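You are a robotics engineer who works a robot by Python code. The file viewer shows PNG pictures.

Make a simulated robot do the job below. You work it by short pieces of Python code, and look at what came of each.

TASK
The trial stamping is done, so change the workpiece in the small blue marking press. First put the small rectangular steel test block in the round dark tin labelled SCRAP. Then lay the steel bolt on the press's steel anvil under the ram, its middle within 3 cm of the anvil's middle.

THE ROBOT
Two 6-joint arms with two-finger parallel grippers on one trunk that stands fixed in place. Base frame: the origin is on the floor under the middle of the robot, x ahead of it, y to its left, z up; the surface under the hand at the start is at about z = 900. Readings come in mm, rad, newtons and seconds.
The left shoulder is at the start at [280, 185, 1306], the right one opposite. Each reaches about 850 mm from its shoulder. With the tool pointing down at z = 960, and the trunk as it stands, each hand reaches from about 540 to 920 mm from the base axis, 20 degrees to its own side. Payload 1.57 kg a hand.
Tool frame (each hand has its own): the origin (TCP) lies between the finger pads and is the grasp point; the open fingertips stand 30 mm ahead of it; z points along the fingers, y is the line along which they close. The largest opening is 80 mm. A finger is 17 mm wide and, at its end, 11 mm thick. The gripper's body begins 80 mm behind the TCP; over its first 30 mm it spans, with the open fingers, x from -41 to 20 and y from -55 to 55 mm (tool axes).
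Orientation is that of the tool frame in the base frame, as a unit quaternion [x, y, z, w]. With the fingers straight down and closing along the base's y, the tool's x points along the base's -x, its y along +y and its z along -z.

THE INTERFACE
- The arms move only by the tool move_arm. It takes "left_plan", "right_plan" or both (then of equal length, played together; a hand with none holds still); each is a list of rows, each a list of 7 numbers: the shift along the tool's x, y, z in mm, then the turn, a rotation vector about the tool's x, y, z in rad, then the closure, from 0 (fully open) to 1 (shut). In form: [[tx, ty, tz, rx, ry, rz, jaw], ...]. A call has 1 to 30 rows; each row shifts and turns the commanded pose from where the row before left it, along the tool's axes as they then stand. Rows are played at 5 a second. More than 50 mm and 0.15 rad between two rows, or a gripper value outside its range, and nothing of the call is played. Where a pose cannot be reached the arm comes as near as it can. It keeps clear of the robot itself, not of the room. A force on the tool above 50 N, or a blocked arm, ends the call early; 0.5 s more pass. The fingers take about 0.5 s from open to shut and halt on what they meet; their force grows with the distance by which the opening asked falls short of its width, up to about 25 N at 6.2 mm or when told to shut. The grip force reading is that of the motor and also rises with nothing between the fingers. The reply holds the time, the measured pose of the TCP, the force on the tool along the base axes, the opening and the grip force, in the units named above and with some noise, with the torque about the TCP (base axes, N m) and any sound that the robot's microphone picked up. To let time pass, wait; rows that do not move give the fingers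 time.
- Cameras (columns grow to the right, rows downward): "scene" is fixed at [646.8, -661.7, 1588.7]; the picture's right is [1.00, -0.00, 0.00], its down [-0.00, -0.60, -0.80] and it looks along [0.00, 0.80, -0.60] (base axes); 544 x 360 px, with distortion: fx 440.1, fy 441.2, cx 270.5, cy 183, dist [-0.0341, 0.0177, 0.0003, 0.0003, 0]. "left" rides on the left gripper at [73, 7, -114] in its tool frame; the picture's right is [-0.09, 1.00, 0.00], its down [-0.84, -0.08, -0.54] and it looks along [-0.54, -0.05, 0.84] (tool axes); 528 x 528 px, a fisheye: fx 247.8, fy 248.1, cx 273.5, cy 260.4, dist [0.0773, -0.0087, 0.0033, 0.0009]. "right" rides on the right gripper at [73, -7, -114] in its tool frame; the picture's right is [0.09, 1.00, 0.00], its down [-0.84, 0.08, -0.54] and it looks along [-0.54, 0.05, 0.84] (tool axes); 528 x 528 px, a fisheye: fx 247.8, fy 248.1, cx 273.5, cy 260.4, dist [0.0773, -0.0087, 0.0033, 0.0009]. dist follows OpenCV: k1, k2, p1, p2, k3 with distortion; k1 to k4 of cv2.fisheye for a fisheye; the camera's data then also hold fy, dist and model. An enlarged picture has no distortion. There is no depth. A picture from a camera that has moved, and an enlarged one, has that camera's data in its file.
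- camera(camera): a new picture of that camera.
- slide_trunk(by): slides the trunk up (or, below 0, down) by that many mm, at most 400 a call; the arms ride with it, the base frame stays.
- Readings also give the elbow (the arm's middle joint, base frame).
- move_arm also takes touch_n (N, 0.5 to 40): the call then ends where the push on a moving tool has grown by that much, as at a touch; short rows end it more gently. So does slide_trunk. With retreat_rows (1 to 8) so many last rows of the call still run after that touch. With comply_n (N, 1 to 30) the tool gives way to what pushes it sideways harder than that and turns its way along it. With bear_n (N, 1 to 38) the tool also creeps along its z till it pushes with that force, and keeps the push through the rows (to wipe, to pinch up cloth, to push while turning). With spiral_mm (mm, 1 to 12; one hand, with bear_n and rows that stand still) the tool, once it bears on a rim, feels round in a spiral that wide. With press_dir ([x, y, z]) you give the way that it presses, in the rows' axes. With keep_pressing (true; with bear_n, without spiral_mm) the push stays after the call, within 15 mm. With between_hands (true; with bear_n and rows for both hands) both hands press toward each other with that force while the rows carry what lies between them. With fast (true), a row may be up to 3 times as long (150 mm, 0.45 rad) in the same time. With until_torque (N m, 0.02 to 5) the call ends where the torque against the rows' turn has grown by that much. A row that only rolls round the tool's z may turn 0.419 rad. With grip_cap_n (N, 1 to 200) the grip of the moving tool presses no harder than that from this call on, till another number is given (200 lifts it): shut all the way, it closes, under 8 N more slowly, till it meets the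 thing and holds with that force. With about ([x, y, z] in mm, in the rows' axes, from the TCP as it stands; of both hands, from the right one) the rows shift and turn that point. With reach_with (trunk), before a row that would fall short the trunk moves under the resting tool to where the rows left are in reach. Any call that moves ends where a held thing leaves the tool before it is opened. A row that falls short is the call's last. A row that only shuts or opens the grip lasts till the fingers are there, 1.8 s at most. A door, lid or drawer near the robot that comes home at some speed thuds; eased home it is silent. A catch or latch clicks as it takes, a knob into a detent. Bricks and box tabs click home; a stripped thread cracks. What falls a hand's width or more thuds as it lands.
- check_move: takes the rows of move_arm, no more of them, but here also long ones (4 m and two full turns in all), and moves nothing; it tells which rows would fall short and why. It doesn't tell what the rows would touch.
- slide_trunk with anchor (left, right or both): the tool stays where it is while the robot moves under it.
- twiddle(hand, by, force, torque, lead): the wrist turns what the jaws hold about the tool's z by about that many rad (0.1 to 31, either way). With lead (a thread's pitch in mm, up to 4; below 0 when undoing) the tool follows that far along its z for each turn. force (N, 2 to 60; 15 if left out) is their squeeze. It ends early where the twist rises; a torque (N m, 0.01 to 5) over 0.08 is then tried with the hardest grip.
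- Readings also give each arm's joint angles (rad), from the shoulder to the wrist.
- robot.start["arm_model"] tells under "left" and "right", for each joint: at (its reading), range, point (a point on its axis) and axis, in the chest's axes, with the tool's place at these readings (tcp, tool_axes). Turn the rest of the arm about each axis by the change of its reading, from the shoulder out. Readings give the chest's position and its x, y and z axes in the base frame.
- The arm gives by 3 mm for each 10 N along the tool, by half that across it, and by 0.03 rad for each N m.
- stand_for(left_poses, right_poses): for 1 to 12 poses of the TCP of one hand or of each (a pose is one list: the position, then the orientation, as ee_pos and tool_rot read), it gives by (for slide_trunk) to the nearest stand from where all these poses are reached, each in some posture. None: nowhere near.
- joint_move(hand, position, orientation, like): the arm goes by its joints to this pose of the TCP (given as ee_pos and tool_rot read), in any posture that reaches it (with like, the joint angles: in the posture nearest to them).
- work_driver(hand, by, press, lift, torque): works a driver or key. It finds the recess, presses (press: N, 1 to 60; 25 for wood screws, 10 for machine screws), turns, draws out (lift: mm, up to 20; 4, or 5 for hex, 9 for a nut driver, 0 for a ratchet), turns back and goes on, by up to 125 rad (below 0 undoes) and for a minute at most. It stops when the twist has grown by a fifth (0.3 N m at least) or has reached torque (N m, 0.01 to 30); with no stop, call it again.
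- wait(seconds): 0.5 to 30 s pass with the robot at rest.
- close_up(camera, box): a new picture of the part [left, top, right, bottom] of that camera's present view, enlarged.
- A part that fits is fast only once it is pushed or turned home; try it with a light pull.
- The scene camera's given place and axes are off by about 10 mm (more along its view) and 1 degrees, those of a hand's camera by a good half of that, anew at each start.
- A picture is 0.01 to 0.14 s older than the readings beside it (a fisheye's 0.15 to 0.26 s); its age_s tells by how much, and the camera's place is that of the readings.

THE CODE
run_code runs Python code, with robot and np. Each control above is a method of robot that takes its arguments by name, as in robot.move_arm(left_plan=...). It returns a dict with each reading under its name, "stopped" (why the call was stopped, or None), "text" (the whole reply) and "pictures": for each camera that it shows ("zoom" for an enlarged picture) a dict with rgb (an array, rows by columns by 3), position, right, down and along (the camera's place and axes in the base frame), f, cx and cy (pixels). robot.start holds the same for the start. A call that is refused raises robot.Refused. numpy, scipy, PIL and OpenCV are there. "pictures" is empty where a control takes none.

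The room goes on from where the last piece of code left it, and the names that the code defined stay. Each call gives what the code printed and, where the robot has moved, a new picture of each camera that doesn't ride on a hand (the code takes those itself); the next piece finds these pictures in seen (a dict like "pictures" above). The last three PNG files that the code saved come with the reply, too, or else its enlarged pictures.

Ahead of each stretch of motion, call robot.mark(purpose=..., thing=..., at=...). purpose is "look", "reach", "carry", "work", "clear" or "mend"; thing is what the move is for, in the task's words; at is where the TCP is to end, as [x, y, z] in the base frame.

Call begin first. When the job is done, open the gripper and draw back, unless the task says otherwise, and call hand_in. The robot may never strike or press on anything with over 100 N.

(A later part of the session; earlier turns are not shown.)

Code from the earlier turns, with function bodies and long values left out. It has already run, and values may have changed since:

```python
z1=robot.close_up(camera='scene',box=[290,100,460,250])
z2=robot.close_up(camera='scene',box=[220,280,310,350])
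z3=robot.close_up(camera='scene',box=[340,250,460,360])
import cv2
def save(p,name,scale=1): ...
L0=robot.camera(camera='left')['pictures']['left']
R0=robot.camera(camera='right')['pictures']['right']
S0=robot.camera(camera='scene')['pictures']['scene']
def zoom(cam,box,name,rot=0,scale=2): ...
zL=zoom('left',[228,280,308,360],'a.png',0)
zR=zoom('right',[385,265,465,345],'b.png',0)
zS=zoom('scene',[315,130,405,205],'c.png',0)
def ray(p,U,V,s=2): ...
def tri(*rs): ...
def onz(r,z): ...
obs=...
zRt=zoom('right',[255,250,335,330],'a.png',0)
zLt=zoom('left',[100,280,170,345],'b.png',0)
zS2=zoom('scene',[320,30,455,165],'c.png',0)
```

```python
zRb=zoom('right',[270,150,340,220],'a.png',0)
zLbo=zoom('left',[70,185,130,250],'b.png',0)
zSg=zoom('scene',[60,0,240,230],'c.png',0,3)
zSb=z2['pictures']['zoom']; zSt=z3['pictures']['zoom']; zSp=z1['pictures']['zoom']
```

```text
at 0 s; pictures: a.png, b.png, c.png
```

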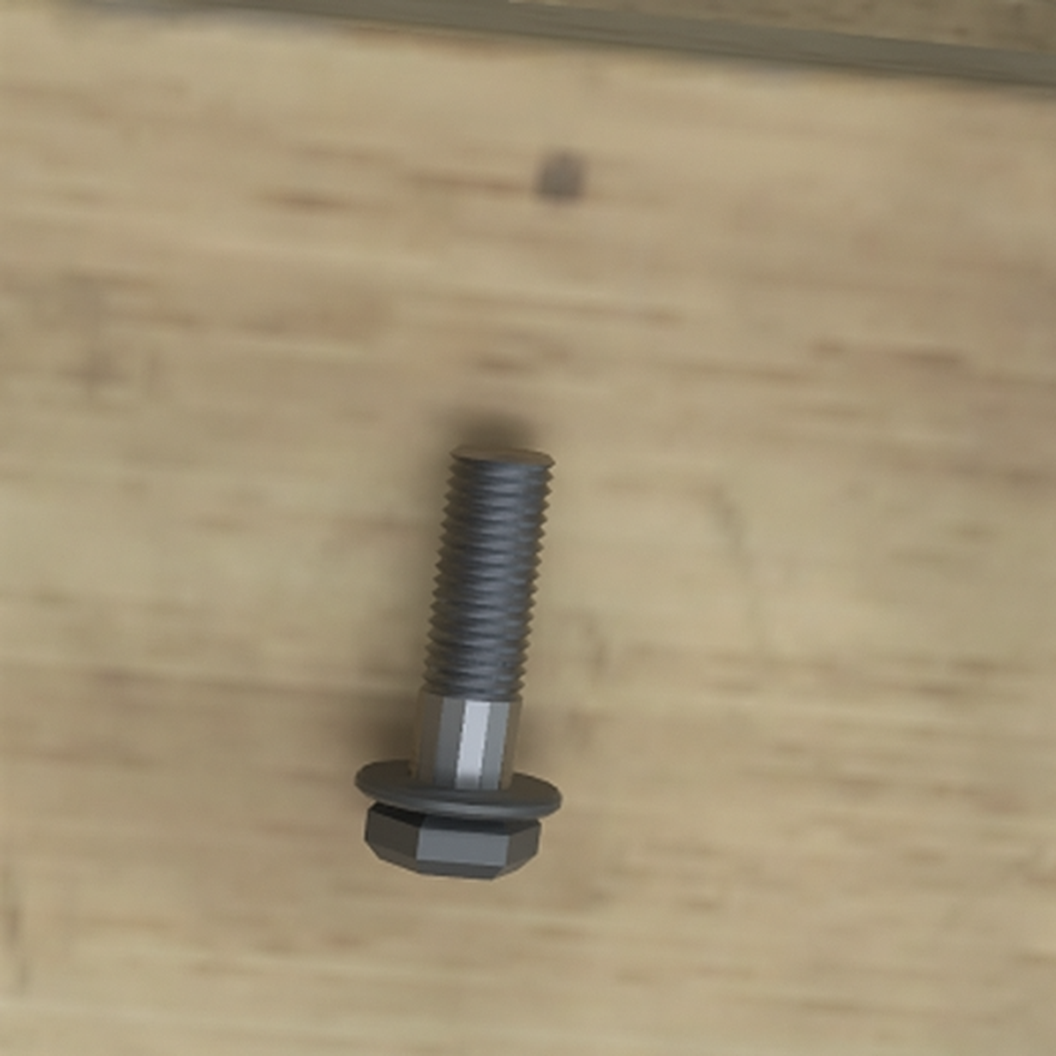

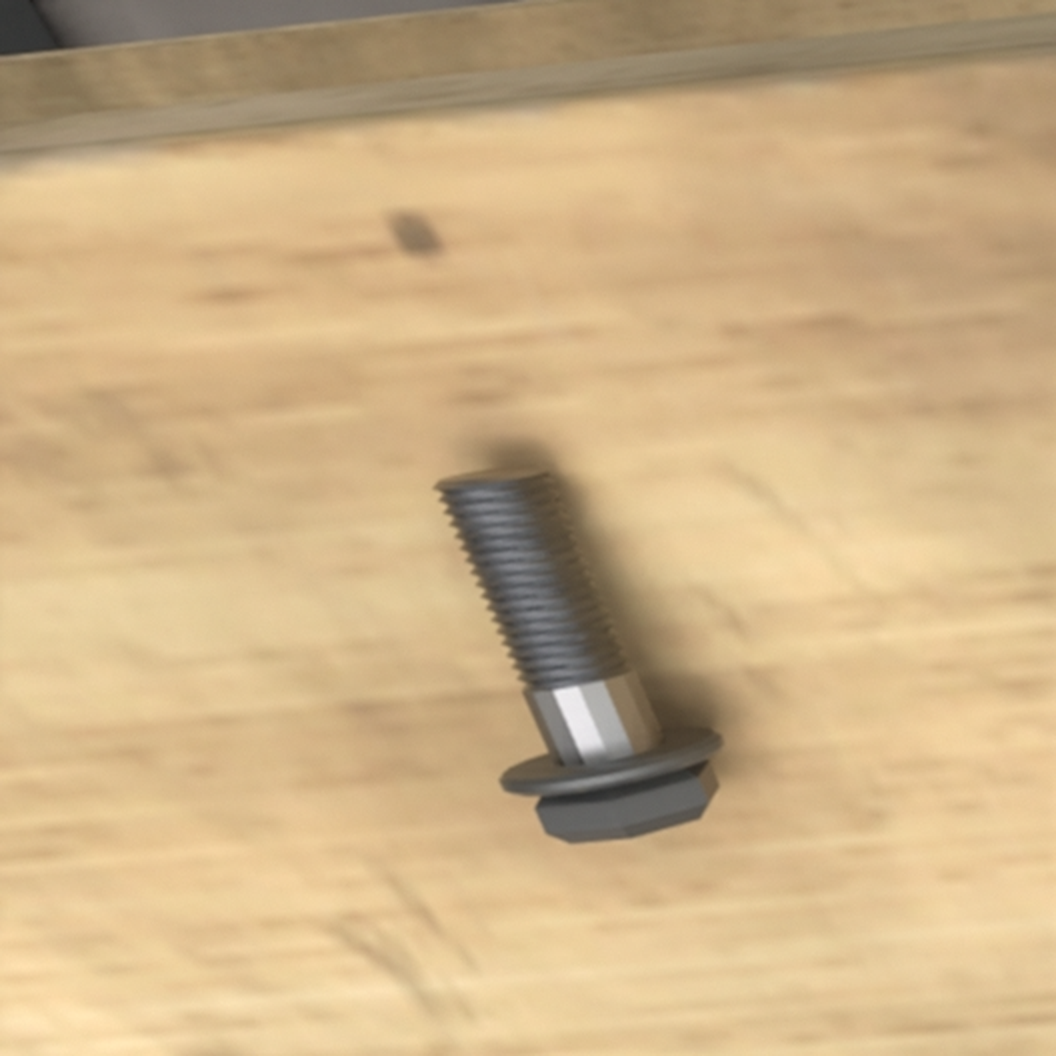

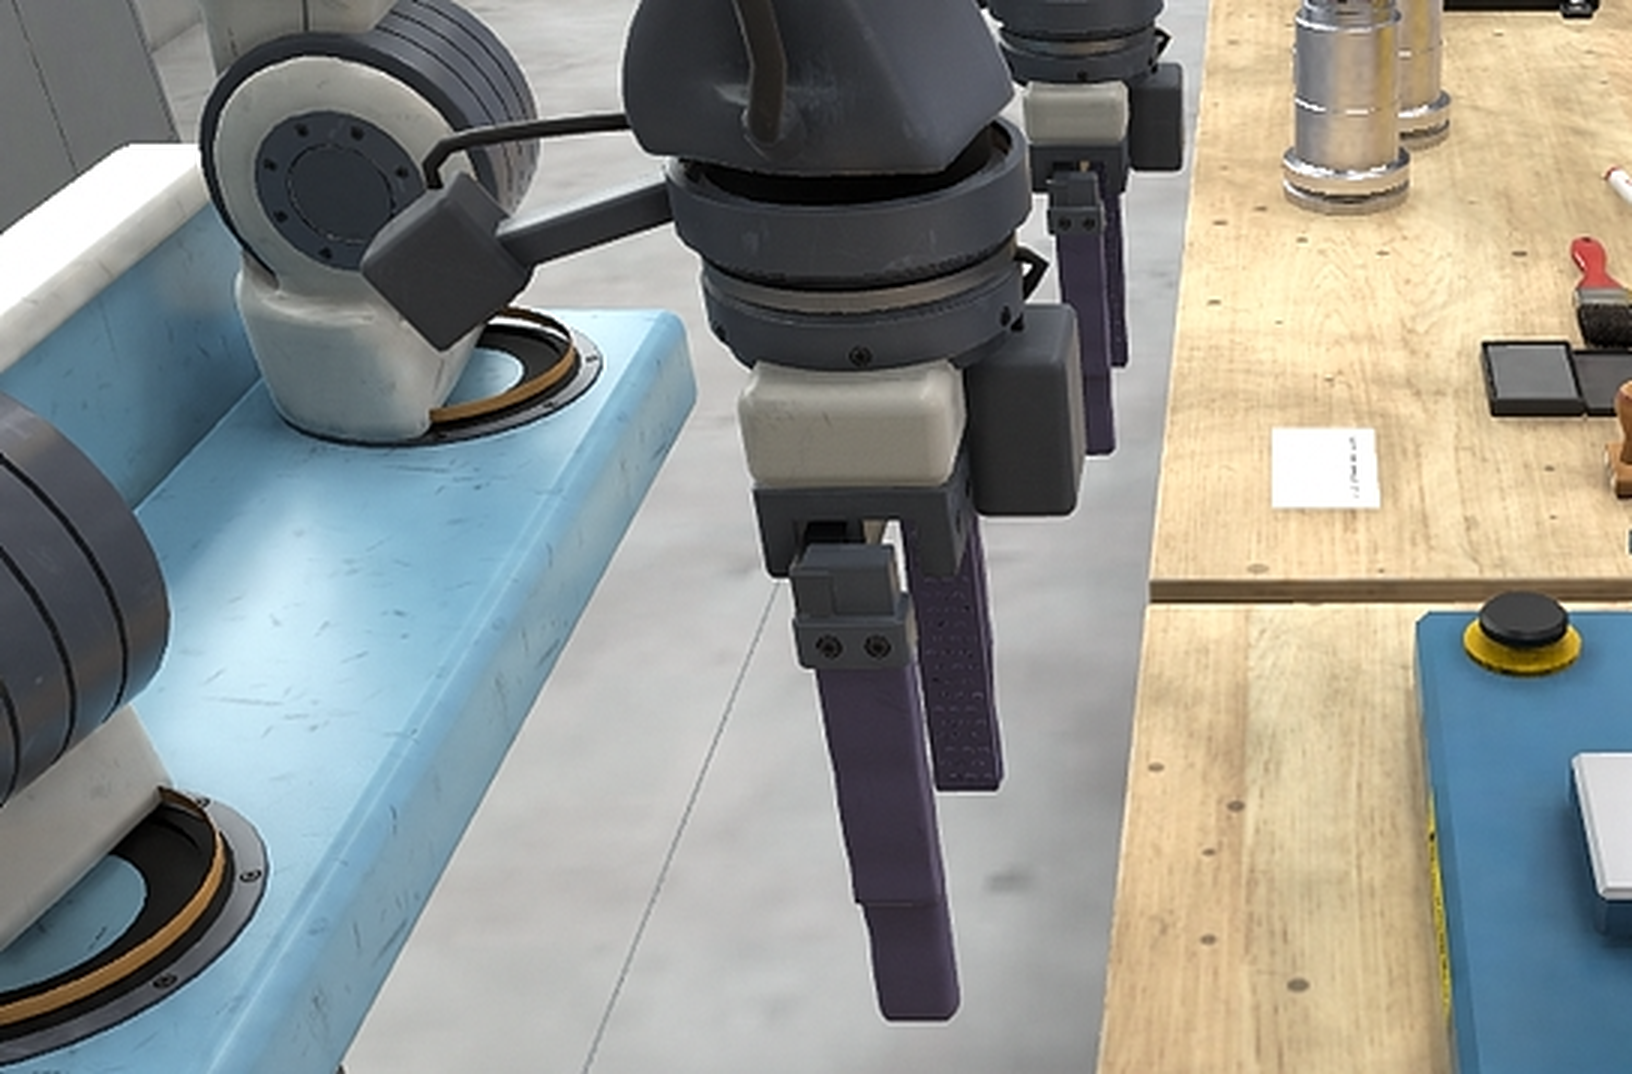

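```python
from scipy.spatial.transform import Rotation as Rot
from scipy.optimize import least_squares
def camR(p): return np.stack([p['right'],p['down'],p['along']],1).astype(float)
def proj(p,X,s=1):
    c=np.linalg.solve(camR(p),np.array(X,float)-p['position'])
    fx=p['f'];fy=p.get('fy',fx)
    if p.get('model')=='fisheye':
        r=np.hypot(c[0],c[1]);t=np.arctan2(r,c[2]);k=p['dist']
        td=t*(1+k[0]*t**2+k[1]*t**4+k[2]*t**6+k[3]*t**8);x=td*c[0]/r;y=td*c[1]/r
    else:
        x=c[0]/c[2];y=c[1]/c[2]
        if p.get('model')=='radial':
            k1,k2,p1,p2,k3=p['dist'];r2=x*x+y*y;g=1+k1*r2+k2*r2**2+k3*r2**3
            x,y=x*g+2*p1*x*y+p2*(r2+2*x*x),y*g+p1*(r2+2*y*y)+2*p2*x*y
    u=np.array([fx*x+p['cx'],fy*y+p['cy']])
    return (u+.5)*s-.5
kn=[(688,313),(645,367),(597,356),(511,365),(478,417),(388,358),(333,429),(184,386)]
K=[onz(ray(L0,*k),900) for k in kn]
for X in K: print(X,proj(R0,X,2),proj(S0,X,2))
zLf=zoom('left',[190,195,370,260],'a.png',0)
zRf=zoom('right',[185,195,365,260],'b.png',0)
zSk=zoom('scene',[215,130,305,340],'c.png',0,3)
```

```text
[562.4 331.2 900. ] [988.1 394.1] [477.5 330.3]
[608.3 293.2 900. ] [956.3 421.4] [510.3 346.4]
[595.7 251.6 900. ] [937.9 406.9] [499.8 365.2]
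[597.  176.9 900. ] [893.9 397.5] [498.8 401.8]
[642.1 141.  900. ] [858.5 427.3] [535.3 420.8]
[577.2  69.4 900. ] [825.8 365.3] [478.  462.2]
[636.7  -1.6 900. ] [756.1 405.7] [530.  507.9]
[ 565.9 -155.5  900. ] [632.7 321.7] [453.  628.7]
at 0 s; pictures: a.png, b.png, c.png
```

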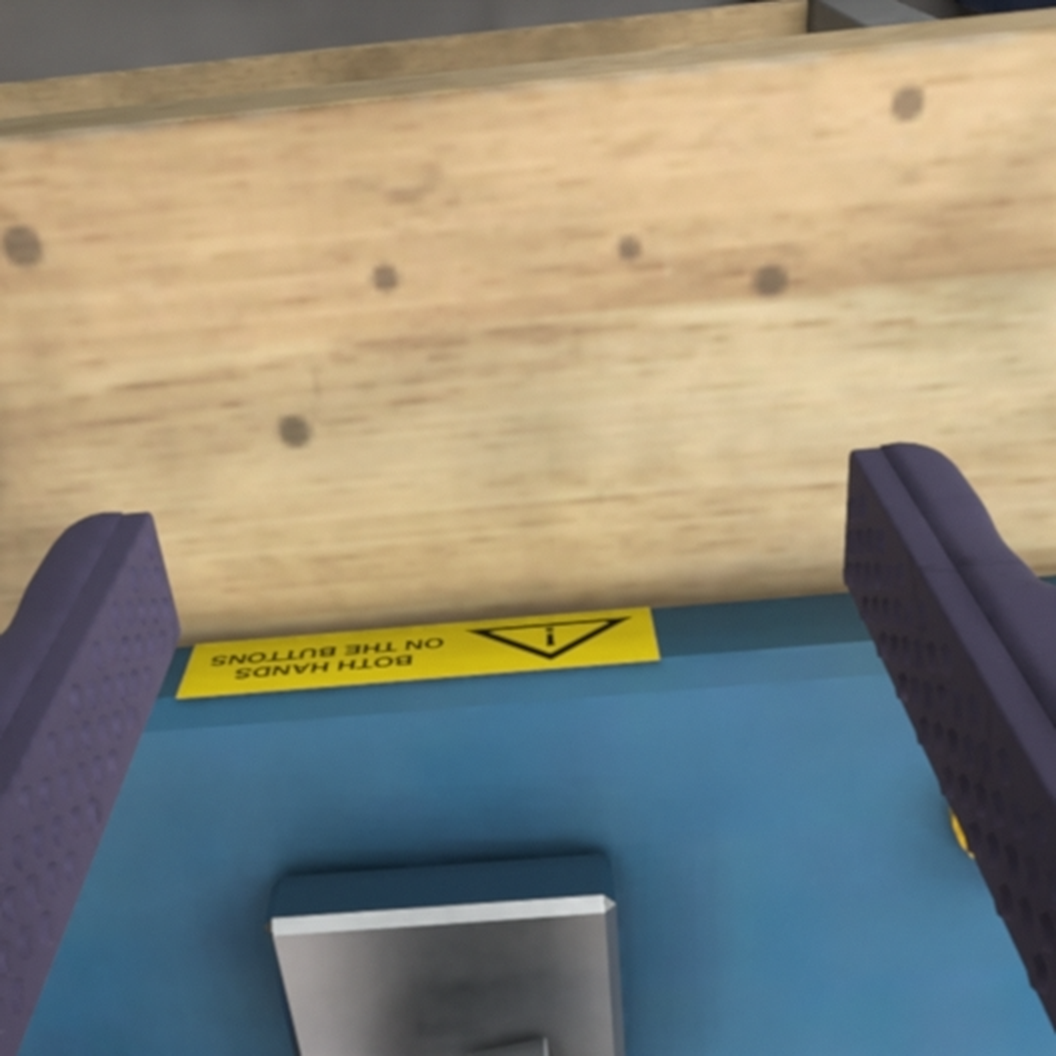

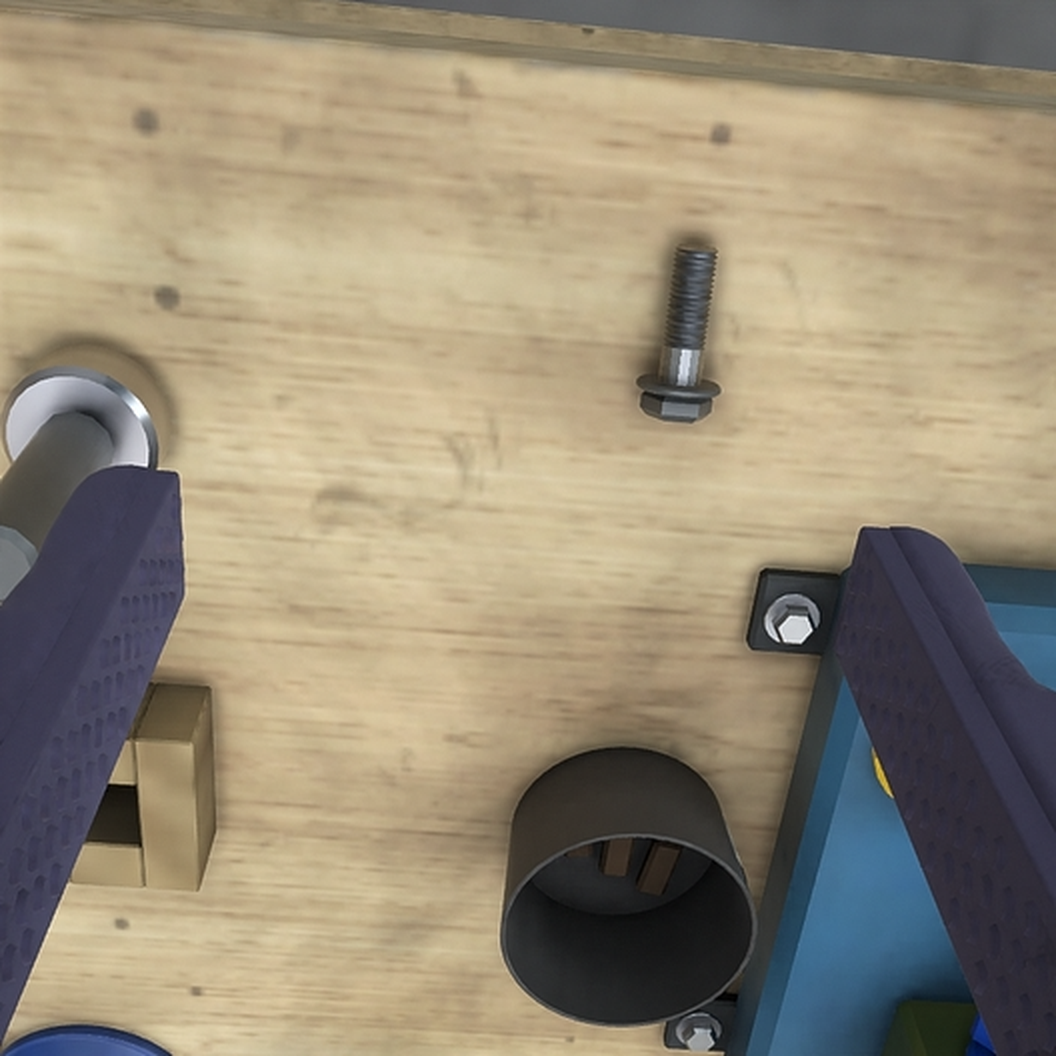

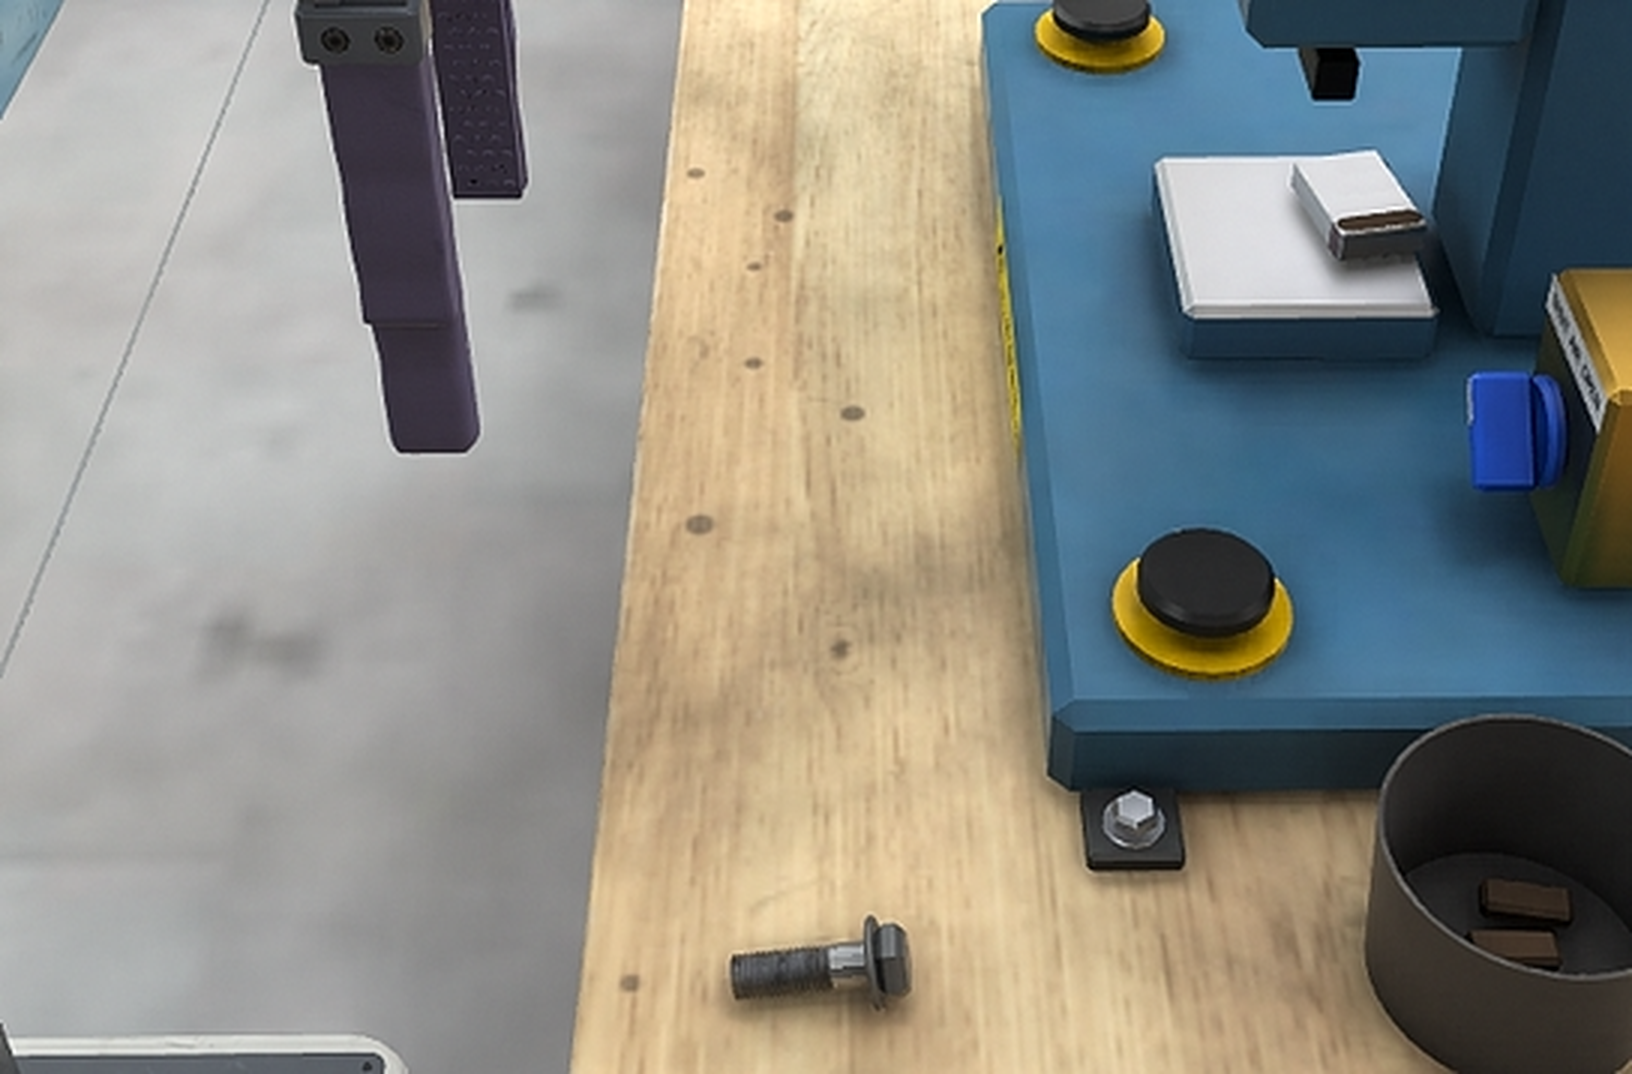

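```python
zRk=zoom('right',[360,165,495,230],'a.png',0)
zRh=zoom('right',[410,305,510,415],'b.png',0)
zSt2=zoom('scene',[355,255,465,350],'c.png',0,2)
```

```text
at 0 s; pictures: a.png, b.png, c.png
```

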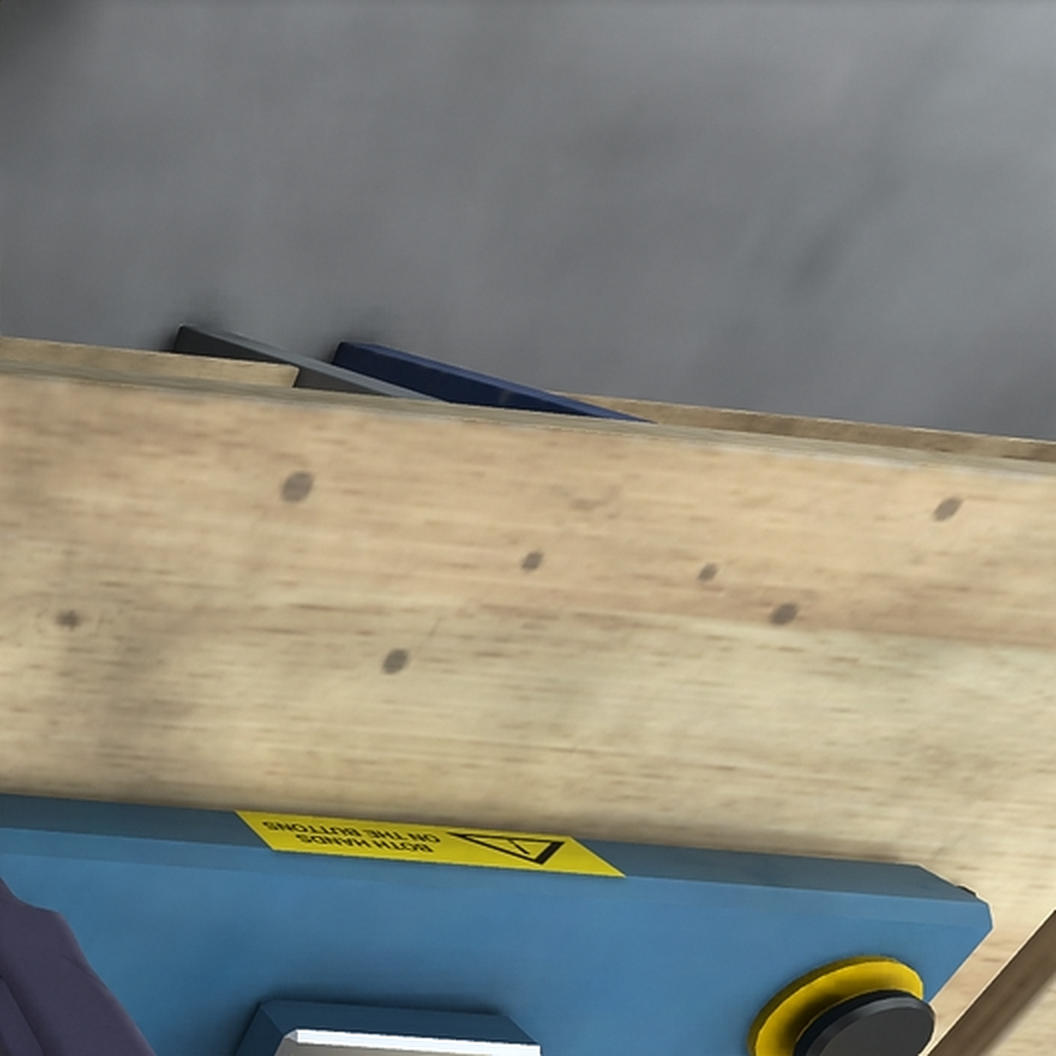

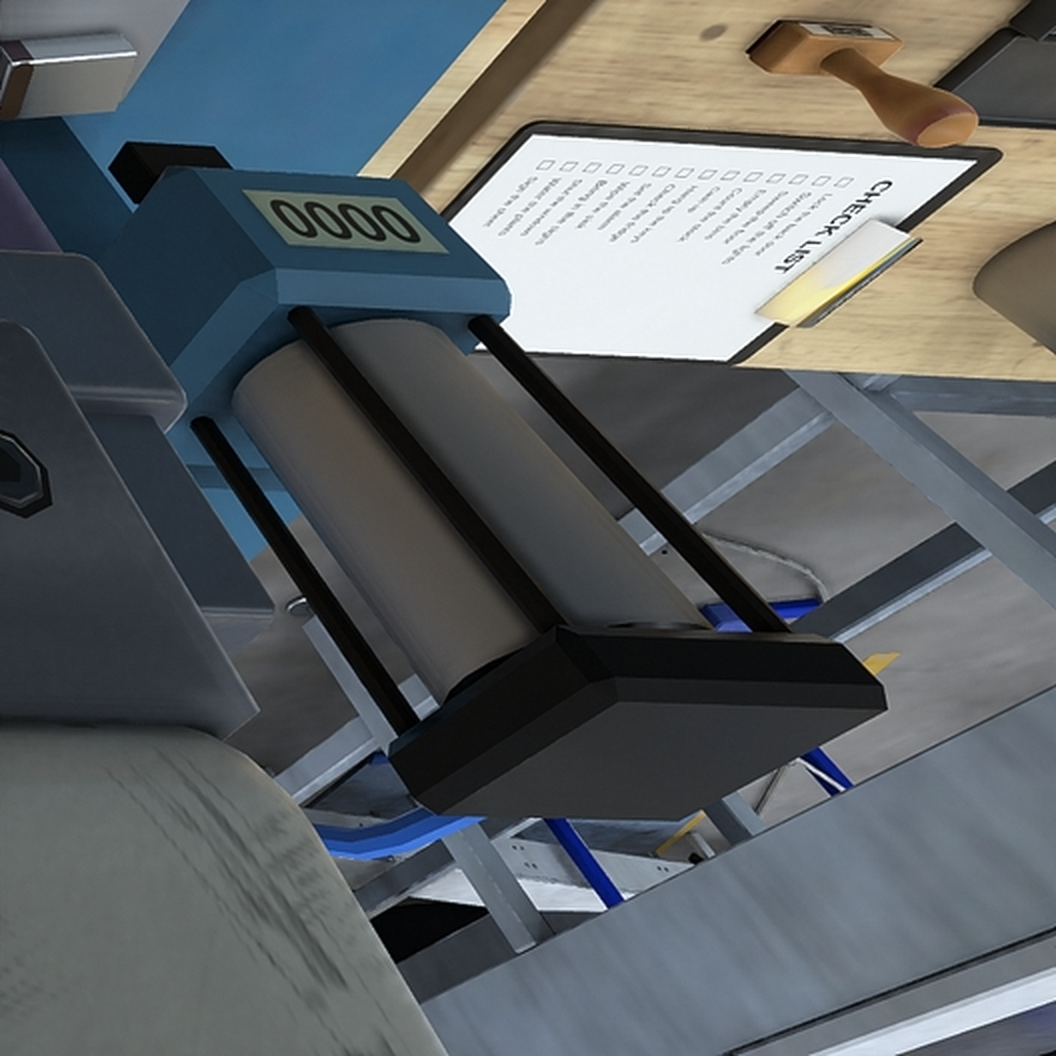

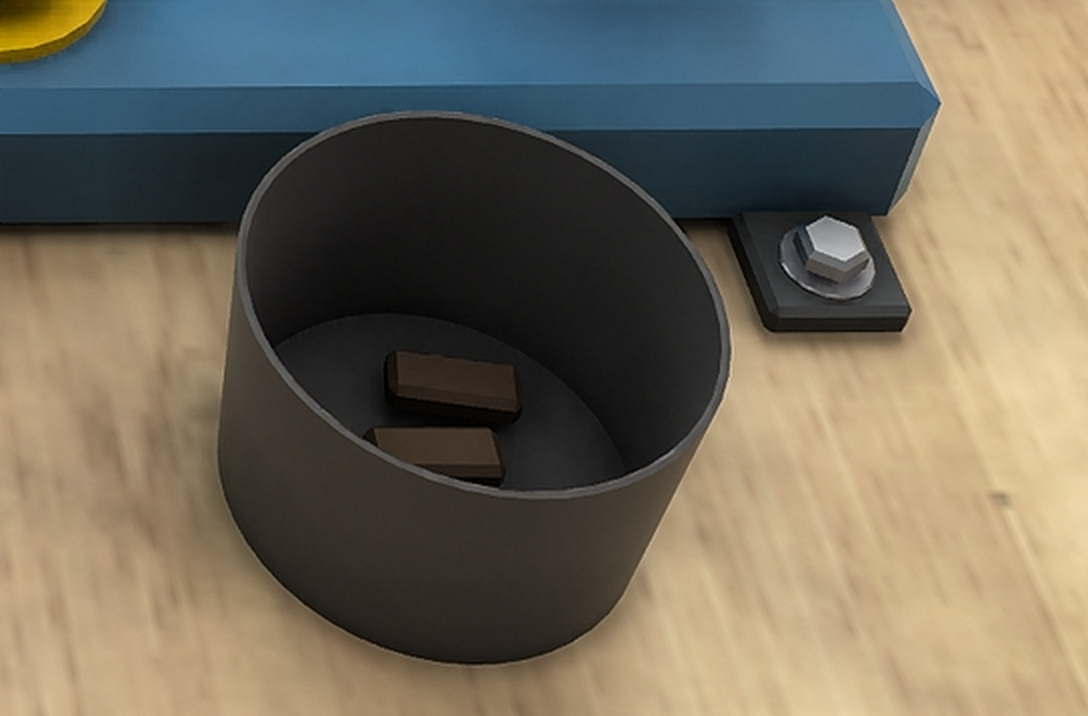

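```python
for p in (zL,zLt,zLbo,zLf,L0): p['cam']='left'; p['shot']='L0'
for p in (zR,zRt,zRb,zRf,zRk,zRh,R0): p['cam']='right'; p['shot']='R0'
for p in (zS,zS2,zSg,zSk,zSt2,zSb,zSt,zSp,S0): p['cam']='scene'; p['shot']=None
obs.update({
'k0':[(zLf,907,102),(zRk,947,508),(zSk,695,173,3)],
'k1':[(zLf,770,280),(zRk,783,614),(zSk,783,215,3)],
'k2':[(zLf,629,247),(zRk,707,573),(zSk,754,266,3)],
'k3':[(zLf,385,277),(zRk,532,561),(zSk,753,363,3)],
'k4':[(zLf,294,430),(zRk,396,661),(zSk,852,413,3)],
'k5':[(zLf,22,245),(zRk,297,487),(zSk,699,524,3)],
'k6':[(zRk,68,620),(zSk,840,649,3)],
'k7':[(zLbo,415,234),(zRb,561,177),(zSk,630,983,3)],
'k8':[(zRt,360,866),(zSt2,999,498)],
'foot1':[(zRf,796,627),(zSk,1135,805,3)],
'foot2':[(zRt,662,873),(zSt2,834,238)],
'boltTip':[(zLbo,495,479),(zRb,503,457)],
'boltFl':[(zLbo,611,761),(zRb,458,789),(zSb,302,196,1)],
'lab1':[(zLf,177,699),(zRk,273,850)],
'lab2':[(zLf,660,660),(zRk,625,877)],
'headTopFR':[(zR,791,912),(zS2,346,445)],
'headFrontTopR':[(zR,785,850),(zS2,325,461)],
'headSideTopF':[(zR,722,874),(zS2,343,474)],
'headFrontBotR':[(zR,634,666),(zS2,311,563)],
'headSideBotF':[(zR,578,684),(zS2,329,580)],
'capTopFR':[(zRh,617,702),(zS2,379,134)],
'capTopFL':[(zRh,886,708),(zS2,346,58)],
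})
def toolR(q): return Rot.from_quat(q).as_matrix()
st=robot.start
def tp(h,v,s=st): return np.array(s[h+'_ee_pos'])+toolR(s[h+'_tool_rot'])@np.array(v,float)
# nominal hand camera in tool frame
def nomcam(h):
    p=L0 if h=='left' else R0
    s=1 if h=='left' else -1
    al=np.array([-0.5404,-0.0501*s,0.84]);al/=np.linalg.norm(al)
    rt=np.array([-0.0923*s,0.9957,0]);rt-=al*(rt@al);rt/=np.linalg.norm(rt)
    return np.array([73,7*s,-114.]),np.stack([rt,np.cross(al,rt),al],1)
def fing(p,v):
    o,Rc=nomcam(p['cam']); return np.array(p['position'])+camR(p)@(Rc.T@(np.array(v,float)-o))
known=[((zSg,968,790,3),tp('right',[0,40,30]),1.5),((zSg,918,1020,3),tp('right',[0,-48,30]),2),
 ((zLf,150,513),fing(zLf,[7.5,-40,29.5]),1),((zLf,180,640),fing(zLf,[-7.5,-40,29.5]),1),((zLf,851,451),fing(zLf,[7.5,40,29.5]),1),((zLf,845,582),fing(zLf,[-7.5,40,29.5]),1),
 ((zRf,178,473),fing(zRf,[7.5,-40,29.5]),1),((zRf,185,595),fing(zRf,[-7.5,-40,29.5]),1),((zRf,862,527),fing(zRf,[7.5,40,29.5]),1),((zRf,836,650),fing(zRf,[-7.5,40,29.5]),1)]
cams=['scene','left','right']
corr={c:np.zeros(6) for c in cams}; shotc={}
def cpose(p,corr_=None,shot_=None):
    c=(corr_ or corr)[p['cam']].copy()
    sc=(shot_ if shot_ is not None else shotc).get(p.get('shot'))
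    if sc is not None: c=c+sc
    R=camR(p)
    return np.array(p['position'])+R@c[3:], Rot.from_rotvec(R@c[:3]).as_matrix()
def cray(p,U,V,s=2):
    o,d=ray(p,U,V,s); o2,dR=cpose(p); return o2,dR@d
def cproj(p,X,s=2):
    o2,dR=cpose(p); return proj(p,np.array(p['position'])+dR.T@(np.array(X)-o2),s)
planes=[['k%d'%i for i in range(9)],['aFR','aFL','aBR','aBL','bFRlow','bFLlow'],['bFR','bFL','bBL','bBR'],['ramFR','ramFL','ramBR'],['lab1','lab2'],['capTopFR','capTopFL']]
def BA(verbose=True):
    global corr,shotc,P
    names=[k for k in obs if len(obs[k])>1]
    shots=sorted({o[0]['shot'] for k in names for o in obs[k] if o[0]['shot']})
    rays={k:[(o[0],ray(*o)[1]) for o in obs[k]] for k in names}
    kr=[(o[0],ray(*o)[1],X,s) for o,X,s in known]
    x0=np.concatenate([np.zeros(18+6*len(shots))]+[tri(*[ray(*o) for o in obs[k]])[0] for k in names])
    n0=18+6*len(shots)
    def un(x):
        return {c:x[6*i:6*i+6] for i,c in enumerate(cams)},{s:x[18+6*i:24+6*i] for i,s in enumerate(shots)},{k:x[n0+3*i:n0+3*i+3] for i,k in enumerate(names)}
    def res(x):
        c,sh,Pp=un(x);r=[];cache={}
        def cp(p):
            key=(p['cam'],p['shot'])
            if key not in cache: cache[key]=cpose(p,c,sh)
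            return cache[key]
        r+=list(c['scene']/np.array([.012]*3+[7,7,12]))
        for h in('left','right'): r+=list(c[h]/np.array([.007]*3+[4,4,6]))
        for s in shots: r+=list(sh[s]/np.array([.0015]*3+[.5]*3))
        for k in names:
            for p,d in rays[k]:
                o,dR=cp(p);v=Pp[k]-o;n=np.linalg.norm(v)
                r+=list(np.cross(v,dR@d)/np.hypot(0.0006*n,0.3))
        for p,d,X,s in kr:
            o,dR=cpose(p,c,{});r+=list(np.cross(X-o,dR@d)/s)
        for pl in planes:
            zs=np.array([Pp[k][2] for k in pl if k in Pp]); r+=list((zs-zs.mean())/0.4)
        return np.array(r)
    so=least_squares(res,x0,loss='soft_l1',x_scale='jac')
    corr,shotc,P=un(so.x)
    C=np.linalg.inv(so.jac.T@so.jac);sd=np.sqrt(np.diag(C))
    print('cost',so.cost,'max',np.abs(so.fun).max())
    for c in cams: print(c,np.degrees(corr[c][:3]).round(2).tolist(),corr[c][3:])
    if verbose:
        for i,k in enumerate(names): print(k,P[k],sd[n0+3*i:n0+3*i+3],tri(*[cray(*o) for o in obs[k]])[1])
BA()
```

```text
cost 17.027002123225948 max 2.25125445904921
scene [-0.19, 0.47, 0.1] [-1.9  1.2 27. ]
left [-0.02, -0.34, 0.02] [-1.   3.8 -1. ]
right [-0.21, 0.44, 0.38] [-1.2  2.1 -4.8]
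aFR [793.7 114.4 977.3] [1.5 1.3 2. ] [0.1 0.1 0.1]
aFL [793.6 225.9 977.3] [1.7 1.5 2. ] [0.1 0.2 0.1]
aBR [895.5 114.3 977.3] [1.9 1.7 2. ] [0. 0.]
bFR [861.4 145.3 991.7] [1.7 1.5 2. ] [0.3 0.6 0.5]
bFL [850.  202.  991.6] [1.8 1.6 2. ] [0.1 0.3 0.4]
bBL [887.3 209.8 991.7] [1.9 1.7 2.1] [0.2 0.2 0.1]
bBR [898.9 152.8 991.8] [1.9 1.7 2.1] [0.4 0.3 0.6]
bFRlow [860.8 145.1 977.4] [1.7 1.6 2. ] [0.2 0.3 0.3]
bFLlow [850.1 202.1 977.4] [1.8 1.6 2. ] [0.2 0.4 0.4]
ramFR [ 841.   150.7 1057.8] [1.6 1.4 1.8] [0.1 0.1 0.2]
ramFL [ 841.5  189.9 1057.5] [1.7 1.4 1.8] [0. 0.]
ramBR [ 858.2  151.3 1057.5] [1.8 1.7 1.8] [0.1 0.1]
k0 [565.8 329.1 897.8] [1.7 1.7 2.1] [0.1 0.1 0.1]
k1 [612.9 290.8 897.8] [1.6 1.6 2.1] [0.1 0.3 0.3]
k2 [599.1 248.1 897.8] [1.5 1.4 2.1] [0.1 0.2 0.1]
k3 [601.  173.  897.8] [1.4 1.2 2.1] [0.  0.1 0.1]
k4 [647.2 136.8 897.8] [1.4 1.2 2.1] [0.1 0.1 0. ]
k5 [581.2  64.4 897.8] [1.2 1.  2. ] [0.1 0.2 0.2]
k6 [642.   -9.2 897.9] [1.3 1.1 2.1] [0.1 0.1]
k7 [ 568.5 -166.1  897.8] [1.2 1.  2.1] [0.1 0.2 0.1]
k8 [1012.7 -168.7  897.8] [2.6 2.1 2.1] [0.3 0.3]
foot1 [ 749.2 -106.1  917.7] [1.6 1.4 2.6] [0.6 0.6]
foot2 [ 989.8 -105.2  916.6] [2.3 2.  2.5] [0.1 0.1]
boltTip [ 606.2 -169.2  904.9] [1.3 1.  2.3] [0.1 0.1]
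boltFl [ 653.6 -169.5  913.3] [1.3 1.1 2.2] [0.3 0.2 0.5]
lab1 [719.8  90.4 941.1] [1.4 1.2 2. ] [0. 0.]
lab2 [719.5 249.9 941. ] [1.6 1.5 2. ] [0. 0.]
headTopFR [ 812.1  127.  1157.5] [1.9 2.  1.8] [0.1 0.1]
headFrontTopR [ 805.2  128.3 1149.3] [1.8 2.  1.9] [0.4 0.4]
headSideTopF [ 810.2  116.9 1151.2] [1.8 1.9 1.8] [0.3 0.3]
headFrontBotR [ 804.6  127.8 1105.7] [1.8 1.9 2. ] [0.1 0.1]
headSideBotF [ 810.4  118.6 1105.4] [1.8 2.  2.1] [0.9 0.9]
capTopFR [ 810.6  129.8 1275.3] [2.  2.  1.5] [0. 0.]
capTopFL [ 810.8  205.8 1275. ] [2.1 2.4 1.5] [0.1 0.1]
at 0 s; pictures: none, as the robot has not moved
```

```python
rimR=[(520,399),(783,600),(470,833),(207,625),(300,462),(700,455),(690,772),(285,772)]
rimS=[(430,114),(242,255),(727,345),(550,495),(350,437),(640,188),(300,148),(680,448)]
def circ(rays,x0):
    def r(x): return [np.hypot(*(onz(q,x[2])[:2]-x[:2]))-x[3] for q in rays]
    s=least_squares(r,x0);return s.x,s.fun
print(circ([cray(zRt,*q) for q in rimR]+[cray(zSt2,*q) for q in rimS],[880,-170,980,55]))
for q in [(480,195),(300,255),(650,260)]: print('bot',onz(cray(zRt,*q),898))
for q in [(480,664),(300,597),(600,615)]: print('bot',onz(cray(zSt2,*q),898))
print('scrap',tri(cray(zRt,568,533),cray(zSt2,516,365)),tri(cray(zRt,524,527),cray(zSt2,517,401)),tri(cray(zRt,487,490),cray(zSt2,493,429)))
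print('btn',tri(cray(zRk,873,1040),cray(zS2,162,537)))
print('btnR',onz(cray(zSk,1206,570,3),975))
print('base top', tri(cray(zL,140,103),cray(zR,226,158)))
# gripper outline in plane y=TCP y
def ony(r,y):
    o,d=r;return o+d*(y-o[1])/d[1]
Rr=toolR(st['right_tool_rot']);pr=np.array(st['right_ee_pos'])
for n,q,dy in [('cam l',(362,268),-21),('cam b',(442,352),-21),('cam t',(462,175),7),('cam r',(533,275),-21),('motor b',(1075,512),-15),('motor t',(1075,308),15),('ring r',(1030,180),0),('ring l',(667,190),0),('wrist l',(622,70),0)]:
    print(n,Rr.T@(ony(cray(zSg,*q,3),pr[1]+dy)-pr))
for n,q in [('col front bot',(808,604)),('col side bot',(842,630)),('col front far',(736,400))]: print(n,onz(cray(zS,*q),951))
for n,q in [('valve bot FR',(812,488)),('valve bot BR',(878,488))]: print(n,onz(cray(S0,*q),951))
for n,q in [('valve top FR',(832,413)),('knob',(776,420))]: print(n,ony(cray(S0,*q),-20 if n[0]=='v' else 10))
```

```text
(array([ 877.1, -161.5,  966.8,   53.9]), array([-0.2, -0.5, -0.4, -0.1,  0.3, -0.3,  0.3, -0.4, -0.1, -0.1,  0.2,
        0. ,  0.6,  0.8,  0.3, -0.3]))
bot [ 826.8 -166.1  898. ]
bot [ 844.1 -199.8  898. ]
bot [ 839.4 -130.4  898. ]
bot [ 877.2 -211.9  898. ]
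bot [ 839.5 -194.1  898. ]
bot [ 908.2 -199.5  898. ]
scrap (array([ 901.9, -138.3,  909.3]), array([0.7, 0.7])) (array([ 900.1, -148.1,  909.3]), array([0.2, 0.2])) (array([ 891.8, -156.6,  909.2]), array([0.4, 0.4]))
btn (array([780.2, 386.8, 964.1]), array([0.5, 0.5]))
btnR [778.5 -42.4 975. ]
base top (array([789.5, 114.1, 951.4]), array([0.2, 0.2]))
cam l [  90.2  -21.  -134.6]
cam b [  79.4  -21.  -117.7]
cam t [  78.3    7.  -142.8]
cam r [  58.2  -21.  -133.2]
motor b [-40.7 -15.  -79.6]
motor t [ -40.4   15.  -111.9]
ring r [ -35.     0.  -144.2]
ring l [  36.2    0.  -142.2]
wrist l [  40.3    0.  -165. ]
col front bot [921.1 134.  951. ]
col side bot [926.9 124.2 951. ]
col front far [921.3 216.5 951. ]
valve bot FR [921.5 -26.  951. ]
valve bot BR [987.4 -26.7 951. ]
valve top FR [ 924.2  -20.  1042.9]
knob [ 884.    10.  1008.8]
at 0 s; pictures: none, as the robot has not moved
```

```python
from scipy.spatial.transform import Slerp
from scipy.interpolate import CubicSpline, PchipInterpolator
def ori(tilt,yaw):
    t=np.radians(tilt)
    R=np.stack([[-np.cos(t),0,-np.sin(t)],[0,1,0],[np.sin(t),0,-np.cos(t)]],1)
    return Rot.from_euler('z',yaw,degrees=True).as_matrix()@R
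def tcp_of_tip(tip,R): return np.array(tip,float)-30*R[:,2]
AM=st['arm_model'];CH=np.array(st['chest position'])
def fk(h,q):
    m=AM[h];R=np.eye(3);t=np.zeros(3);pts=[]
    for i in range(7):
        p=np.array(m['point'][i]);a=np.array(m['axis'][i]);pts.append(R@p+t+CH)
        Ri=Rot.from_rotvec(a*(q[i]-m['at'][i])).as_matrix()
        t=R@(p-Ri@p)+t;R=R@Ri
    return R@np.array(m['tcp'])+t+CH,R@np.array(m['tool_axes']).T,np.array(pts)
def ik(h,p,R,q0):
    def r(q):
        a,b,_=fk(h,q);return np.r_[a-p,200*Rot.from_matrix(b.T@R).as_rotvec(),q[2]]
    s=least_squares(r,q0);return s.x,np.abs(s.fun).max()
q0=np.array(st['right_joint angles'])
poses={'block':([876,178,987],ori(58,11.4)),'pre':([780,158,1015],ori(58,11.4)),'tin':([880,-161,930],ori(15,0)),'tinup':([870,-161,1010],ori(15,0)),'bolt':([641,-169,907],ori(52,0)),'anvil':([850,171,987],ori(52,15))}
for k,(tip,R) in poses.items():
    p=tcp_of_tip(tip,R)
    for h in ('right','left'):
        q,e=ik(h,p,R,np.array(st[h+'_joint angles']));pts=fk(h,q)[2]
        print(k,h,q.round(2).tolist(),round(e,1),'elbow',pts[3],'wrist',pts[5])
print(robot.stand_for(right_poses=[list(tcp_of_tip(t,R))+list(Rot.from_matrix(R).as_quat()) for t,R in poses.values()])['text'])
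```

```text
block right [-0.7, 1.3, -0.0, 1.33, 0.8, -0.6, -0.42] 0.0 elbow [ 531.3   24.5 1359.4] wrist [ 664.   135.3 1122.2]
block left [-0.13, 1.16, -0.0, 1.86, 0.36, -0.89, -0.05] 0.0 elbow [ 593.2  144.5 1406.9] wrist [ 664.   135.3 1122.1]
pre right [-0.81, 1.1, -0.0, 1.79, 0.73, -0.82, -0.19] 0.0 elbow [ 494.6   38.6 1423.9] wrist [ 568.   115.3 1150.2]
pre left [-0.24, 1.04, 0.0, 2.24, 0.41, -1.14, 0.06] 0.0 elbow [ 573.1  114.  1443.7] wrist [ 568.   115.3 1150.1]
tin right [-0.04, 1.24, -0.0, 1.22, -0.03, 0.42, 0.07] 0.0 elbow [ 602.8 -170.3 1380. ] wrist [ 814.  -160.9 1176.3]
tin left [-0.57, 1.68, 0.0, 0.23, -0.17, 0.96, 0.65] 10.2 elbow [ 552.1    9.7 1237.4] wrist [ 793.  -146.3 1175.6]
tinup right [-0.05, 1.03, -0.0, 1.37, -0.02, 0.49, 0.07] 0.0 elbow [ 580.3 -171.1 1446.1] wrist [ 804.  -160.9 1256.3]
tinup left [-0.58, 1.55, 0.0, 0.23, -0.16, 1.14, 0.63] 2.2 elbow [ 555.6    3.5 1279.9] wrist [ 799.6 -157.9 1255.9]
bolt right [-0.1, 1.47, -0.0, 2.41, 0.08, -1.65, 0.07] 0.0 elbow [ 609.7 -152.2 1303.1] wrist [ 440.1 -168.9 1064. ]
bolt left [-1.15, 1.33, -0.0, 1.73, 1.21, -0.87, -0.1] 0.0 elbow [ 415.1 -113.5 1351.2] wrist [ 440.1 -169.  1064. ]
anvil right [-0.68, 1.21, -0.0, 1.46, 0.72, -0.51, -0.38] 0.0 elbow [ 529.7   16.9 1388.6] wrist [ 655.9  119.1 1144. ]
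anvil left [-0.17, 1.09, 0.0, 1.92, 0.49, -0.79, -0.08] 0.0 elbow [ 583.6  131.8 1428.3] wrist [ 655.9  119.  1144. ]
by: 0.0
at 0 s; pictures: scene
```

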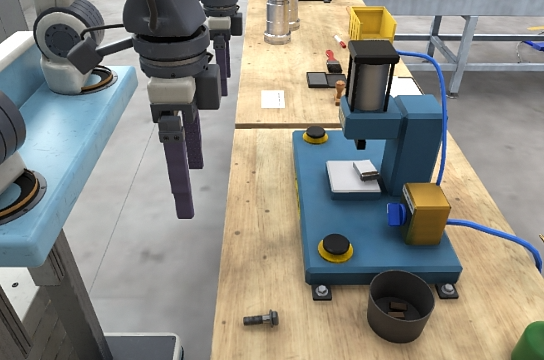

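```python
cmd={h:[np.array(st[h+'_ee_pos'],float),toolR(st[h+'_tool_rot']),0.0] for h in('left','right')}
def path(h,wps,vmax=42,wmax=0.12,n=None,ramp=0.3,nmin=3):
    pts=[cmd[h]]+[[np.array(w[0],float),w[1],w[2]] for w in wps]
    Pp=np.array([w[0] for w in pts]);R0_=pts[0][1]
    rv=np.array([Rot.from_matrix(R0_.T@w[1]).as_rotvec() for w in pts]);J=np.array([w[2] for w in pts])
    d=np.maximum(np.linalg.norm(np.diff(Pp,axis=0),axis=1)/vmax,np.linalg.norm(np.diff(rv,axis=0),axis=1)/wmax)
    s=np.r_[0,np.cumsum(np.maximum(d,1e-3))]
    fp=PchipInterpolator(s,Pp);fr=PchipInterpolator(s,rv);fj=PchipInterpolator(s,J)
    N=n or max(nmin,int(np.ceil(s[-1]/(1-ramp))))
    while True:
        u=(np.arange(N)+.5)/N;v=np.clip(np.minimum(u,1-u)/max(ramp,1e-6),0,1);ss=np.cumsum(v)/v.sum()*s[-1]
        out=[(fp(x),R0_@Rot.from_rotvec(fr(x)).as_matrix(),float(np.clip(fj(x),0,1))) for x in ss]
        rr=np.array(rows(h,out))
        if n or (np.linalg.norm(rr[:,:3],axis=1).max()<49 and np.linalg.norm(rr[:,3:6],axis=1).max()<0.147): return out
        N+=1
def rows(h,ps):
    p,R,_=cmd[h];o=[]
    for p2,R2,j in ps:
        o.append([*map(float,R.T@(p2-p)),*map(float,Rot.from_matrix(R.T@R2).as_rotvec()),float(j)]);p,R=p2,R2
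    return o
def show(h,ps,q=None):
    q=np.array(last[h+'_joint angles']) if q is None else q
    for p,R,j in ps:
        q,e=ik(h,p,R,q);pts=fk(h,q)[2]
        print('tip',p+30*R[:,2],'tilt %.0f'%np.degrees(np.arccos(-R[2,2])),'j %.2f'%j,'wrist',pts[5],'cam',p+R@[85,0,-125],q.round(2).tolist(),round(e,1))
def go(right=None,left=None,**kw):
    global last
    a={}
    if right is not None:a['right_plan']=rows('right',right)
    if left is not None:a['left_plan']=rows('left',left)
    r=robot.move_arm(**a,**kw);last=r
    for h,ps in(('right',right),('left',left)):
        if ps is None: continue
        if r['stopped']: cmd[h]=[np.array(r[h+'_ee_pos'],float),toolR(r[h+'_tool_rot']),ps[-1][2]]
        else: cmd[h]=list(ps[-1])
        print(h,'err',np.array(r[h+'_ee_pos'])-ps[-1][0],np.degrees(Rot.from_matrix(toolR(r[h+'_tool_rot'])@ps[-1][1].T).as_rotvec()),'tip',tp(h,[0,0,30],r))
    print(r['text']);return r
last=st
Rb=ori(58,11.4);fw=np.array([np.cos(np.radians(11.4)),np.sin(np.radians(11.4)),0])
bc=np.mean([P[k] for k in('bFR','bFL','bBL','bBR')],0);print(bc)
tip_pre=np.r_[bc[:2],1010]-65*fw
pr_=path('right',[(tcp_of_tip(np.r_[bc[:2],1075]-165*fw+[0,-50,0],ori(48,10)),ori(48,10),0),(tcp_of_tip(tip_pre,Rb),Rb,0)])
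pl_=path('left',[(cmd['left'][0]+[0,125,0],cmd['left'][1],0)],n=8);pl_+= [pl_[-1]]*(len(pr_)-len(pl_))
show('right',pr_)
print(robot.check_move(right_plan=rows('right',pr_),left_plan=rows('left',pl_))['text'])
```

```text
[874.4 177.5 991.7]
tip [ 559.4 -238.4 1258.9] tilt 1 j 0.00 wrist [ 557.1 -238.5 1513.9] cam [ 473.  -238.7 1413.1] [0.19, -0.06, 0.0, 2.19, 0.0, 1.01, -0.2] 0.0
tip [ 560.9 -227.2 1254. ] tilt 2 j 0.00 wrist [ 551.4 -227.7 1508.8] cam [ 470.2 -228.3 1405.7] [0.16, -0.08, -0.0, 2.22, 0.01, 0.96, -0.17] 0.0
tip [ 563.8 -208.8 1245.8] tilt 5 j 0.00 wrist [ 542.7 -210.2 1499.9] cam [ 466.3 -211.3 1393.2] [0.1, -0.1, -0.0, 2.28, 0.02, 0.88, -0.13] 0.0
tip [ 568.9 -183.6 1234.4] tilt 8 j 0.00 wrist [ 532.  -186.5 1486.7] cam [ 462.4 -188.2 1375.4] [0.01, -0.11, -0.0, 2.34, 0.02, 0.77, -0.05] 0.0
tip [ 576.9 -152.3 1219.8] tilt 13 j 0.00 wrist [ 520.6 -157.4 1468.4] cam [ 459.9 -159.6 1352.1] [-0.11, -0.1, -0.0, 2.41, -0.01, 0.61, 0.07] 0.0
tip [ 588.8 -115.7 1202. ] tilt 18 j 0.00 wrist [ 510.3 -123.8 1444.4] cam [ 460.4 -126.3 1323. ] [-0.26, -0.06, -0.0, 2.47, -0.12, 0.43, 0.29] 0.0
tip [ 603.2  -79.6 1183.5] tilt 23 j 0.00 wrist [ 503.5  -91.2 1417.9] cam [ 464.7  -93.6 1292.5] [-0.4, 0.02, 0.0, 2.5, -0.45, 0.25, 0.72] 0.0
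tip [ 619.4  -45.3 1165. ] tilt 28 j 0.00 wrist [ 500.5  -60.6 1390.1] cam [ 472.5  -62.6 1261.9] [-0.51, 0.14, -0.0, 2.5, -1.31, 0.18, 1.67] 0.0
tip [ 637.   -12.9 1146.5] tilt 33 j 0.00 wrist [ 500.8  -31.9 1361.2] cam [ 483.2  -33.3 1231.2] [-0.61, 0.26, -0.0, 2.47, -1.99, 0.27, 2.42] 0.0
tip [ 655.9   17.7 1128. ] tilt 37 j 0.00 wrist [ 504.1   -5.1 1331.6] cam [ 496.4   -5.6 1200.6] [-0.68, 0.4, -0.0, 2.42, -2.23, 0.4, 2.72] 0.0
tip [ 675.6   46.6 1109.3] tilt 41 j 0.00 wrist [ 510.    20.1 1301.4] cam [ 511.6   20.7 1170.2] [-0.73, 0.53, 0.0, 2.35, -2.33, 0.51, 2.85] 0.0
tip [ 695.8   73.7 1090.6] tilt 45 j 0.00 wrist [ 518.    43.7 1271. ] cam [ 528.4   45.5 1140.1] [-0.77, 0.65, 0.0, 2.26, -2.37, 0.6, 2.91] 0.0
tip [ 716.3   99.1 1071.7] tilt 49 j 0.00 wrist [ 527.9   65.7 1240.4] cam [ 546.5   68.9 1110.5] [-0.79, 0.77, 0.0, 2.15, -2.38, 0.68, 2.94] 0.0
tip [ 740.7  121.5 1053.2] tilt 52 j 0.00 wrist [ 543.7   85.  1210.9] cam [ 569.3   89.6 1082.3] [-0.8, 0.89, 0.0, 2.03, -2.39, 0.73, 2.95] 0.0
tip [ 764.6  138.1 1037.8] tilt 54 j 0.00 wrist [ 561.5   99.3 1187. ] cam [ 592.3  105.  1059.6] [-0.79, 0.98, -0.0, 1.91, -2.4, 0.75, 2.93] 0.0
tip [ 784.5  150.1 1025.7] tilt 56 j 0.00 wrist [ 577.2  109.6 1168.6] cam [ 611.8  116.2 1042.2] [-0.78, 1.05, -0.0, 1.81, -2.41, 0.75, 2.91] 0.0
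tip [ 799.   158.3 1017. ] tilt 57 j 0.00 wrist [ 589.1  116.6 1155.5] cam [ 626.1  123.8 1029.8] [-0.77, 1.11, 0.0, 1.73, -2.41, 0.75, 2.9] 0.0
tip [ 807.8  163.1 1011.7] tilt 58 j 0.00 wrist [ 596.3  120.6 1147.7] cam [ 634.8  128.3 1022.5] [-0.77, 1.14, 0.0, 1.68, -2.41, 0.75, 2.89] 0.0
tip [ 810.7  164.6 1010. ] tilt 58 j 0.00 wrist [ 598.7  122.  1145.1] cam [ 637.7  129.7 1020.1] [-0.77, 1.15, -0.0, 1.67, -2.41, 0.75, 2.88] 0.0
every row is in reach
at 0 s; pictures: scene
```

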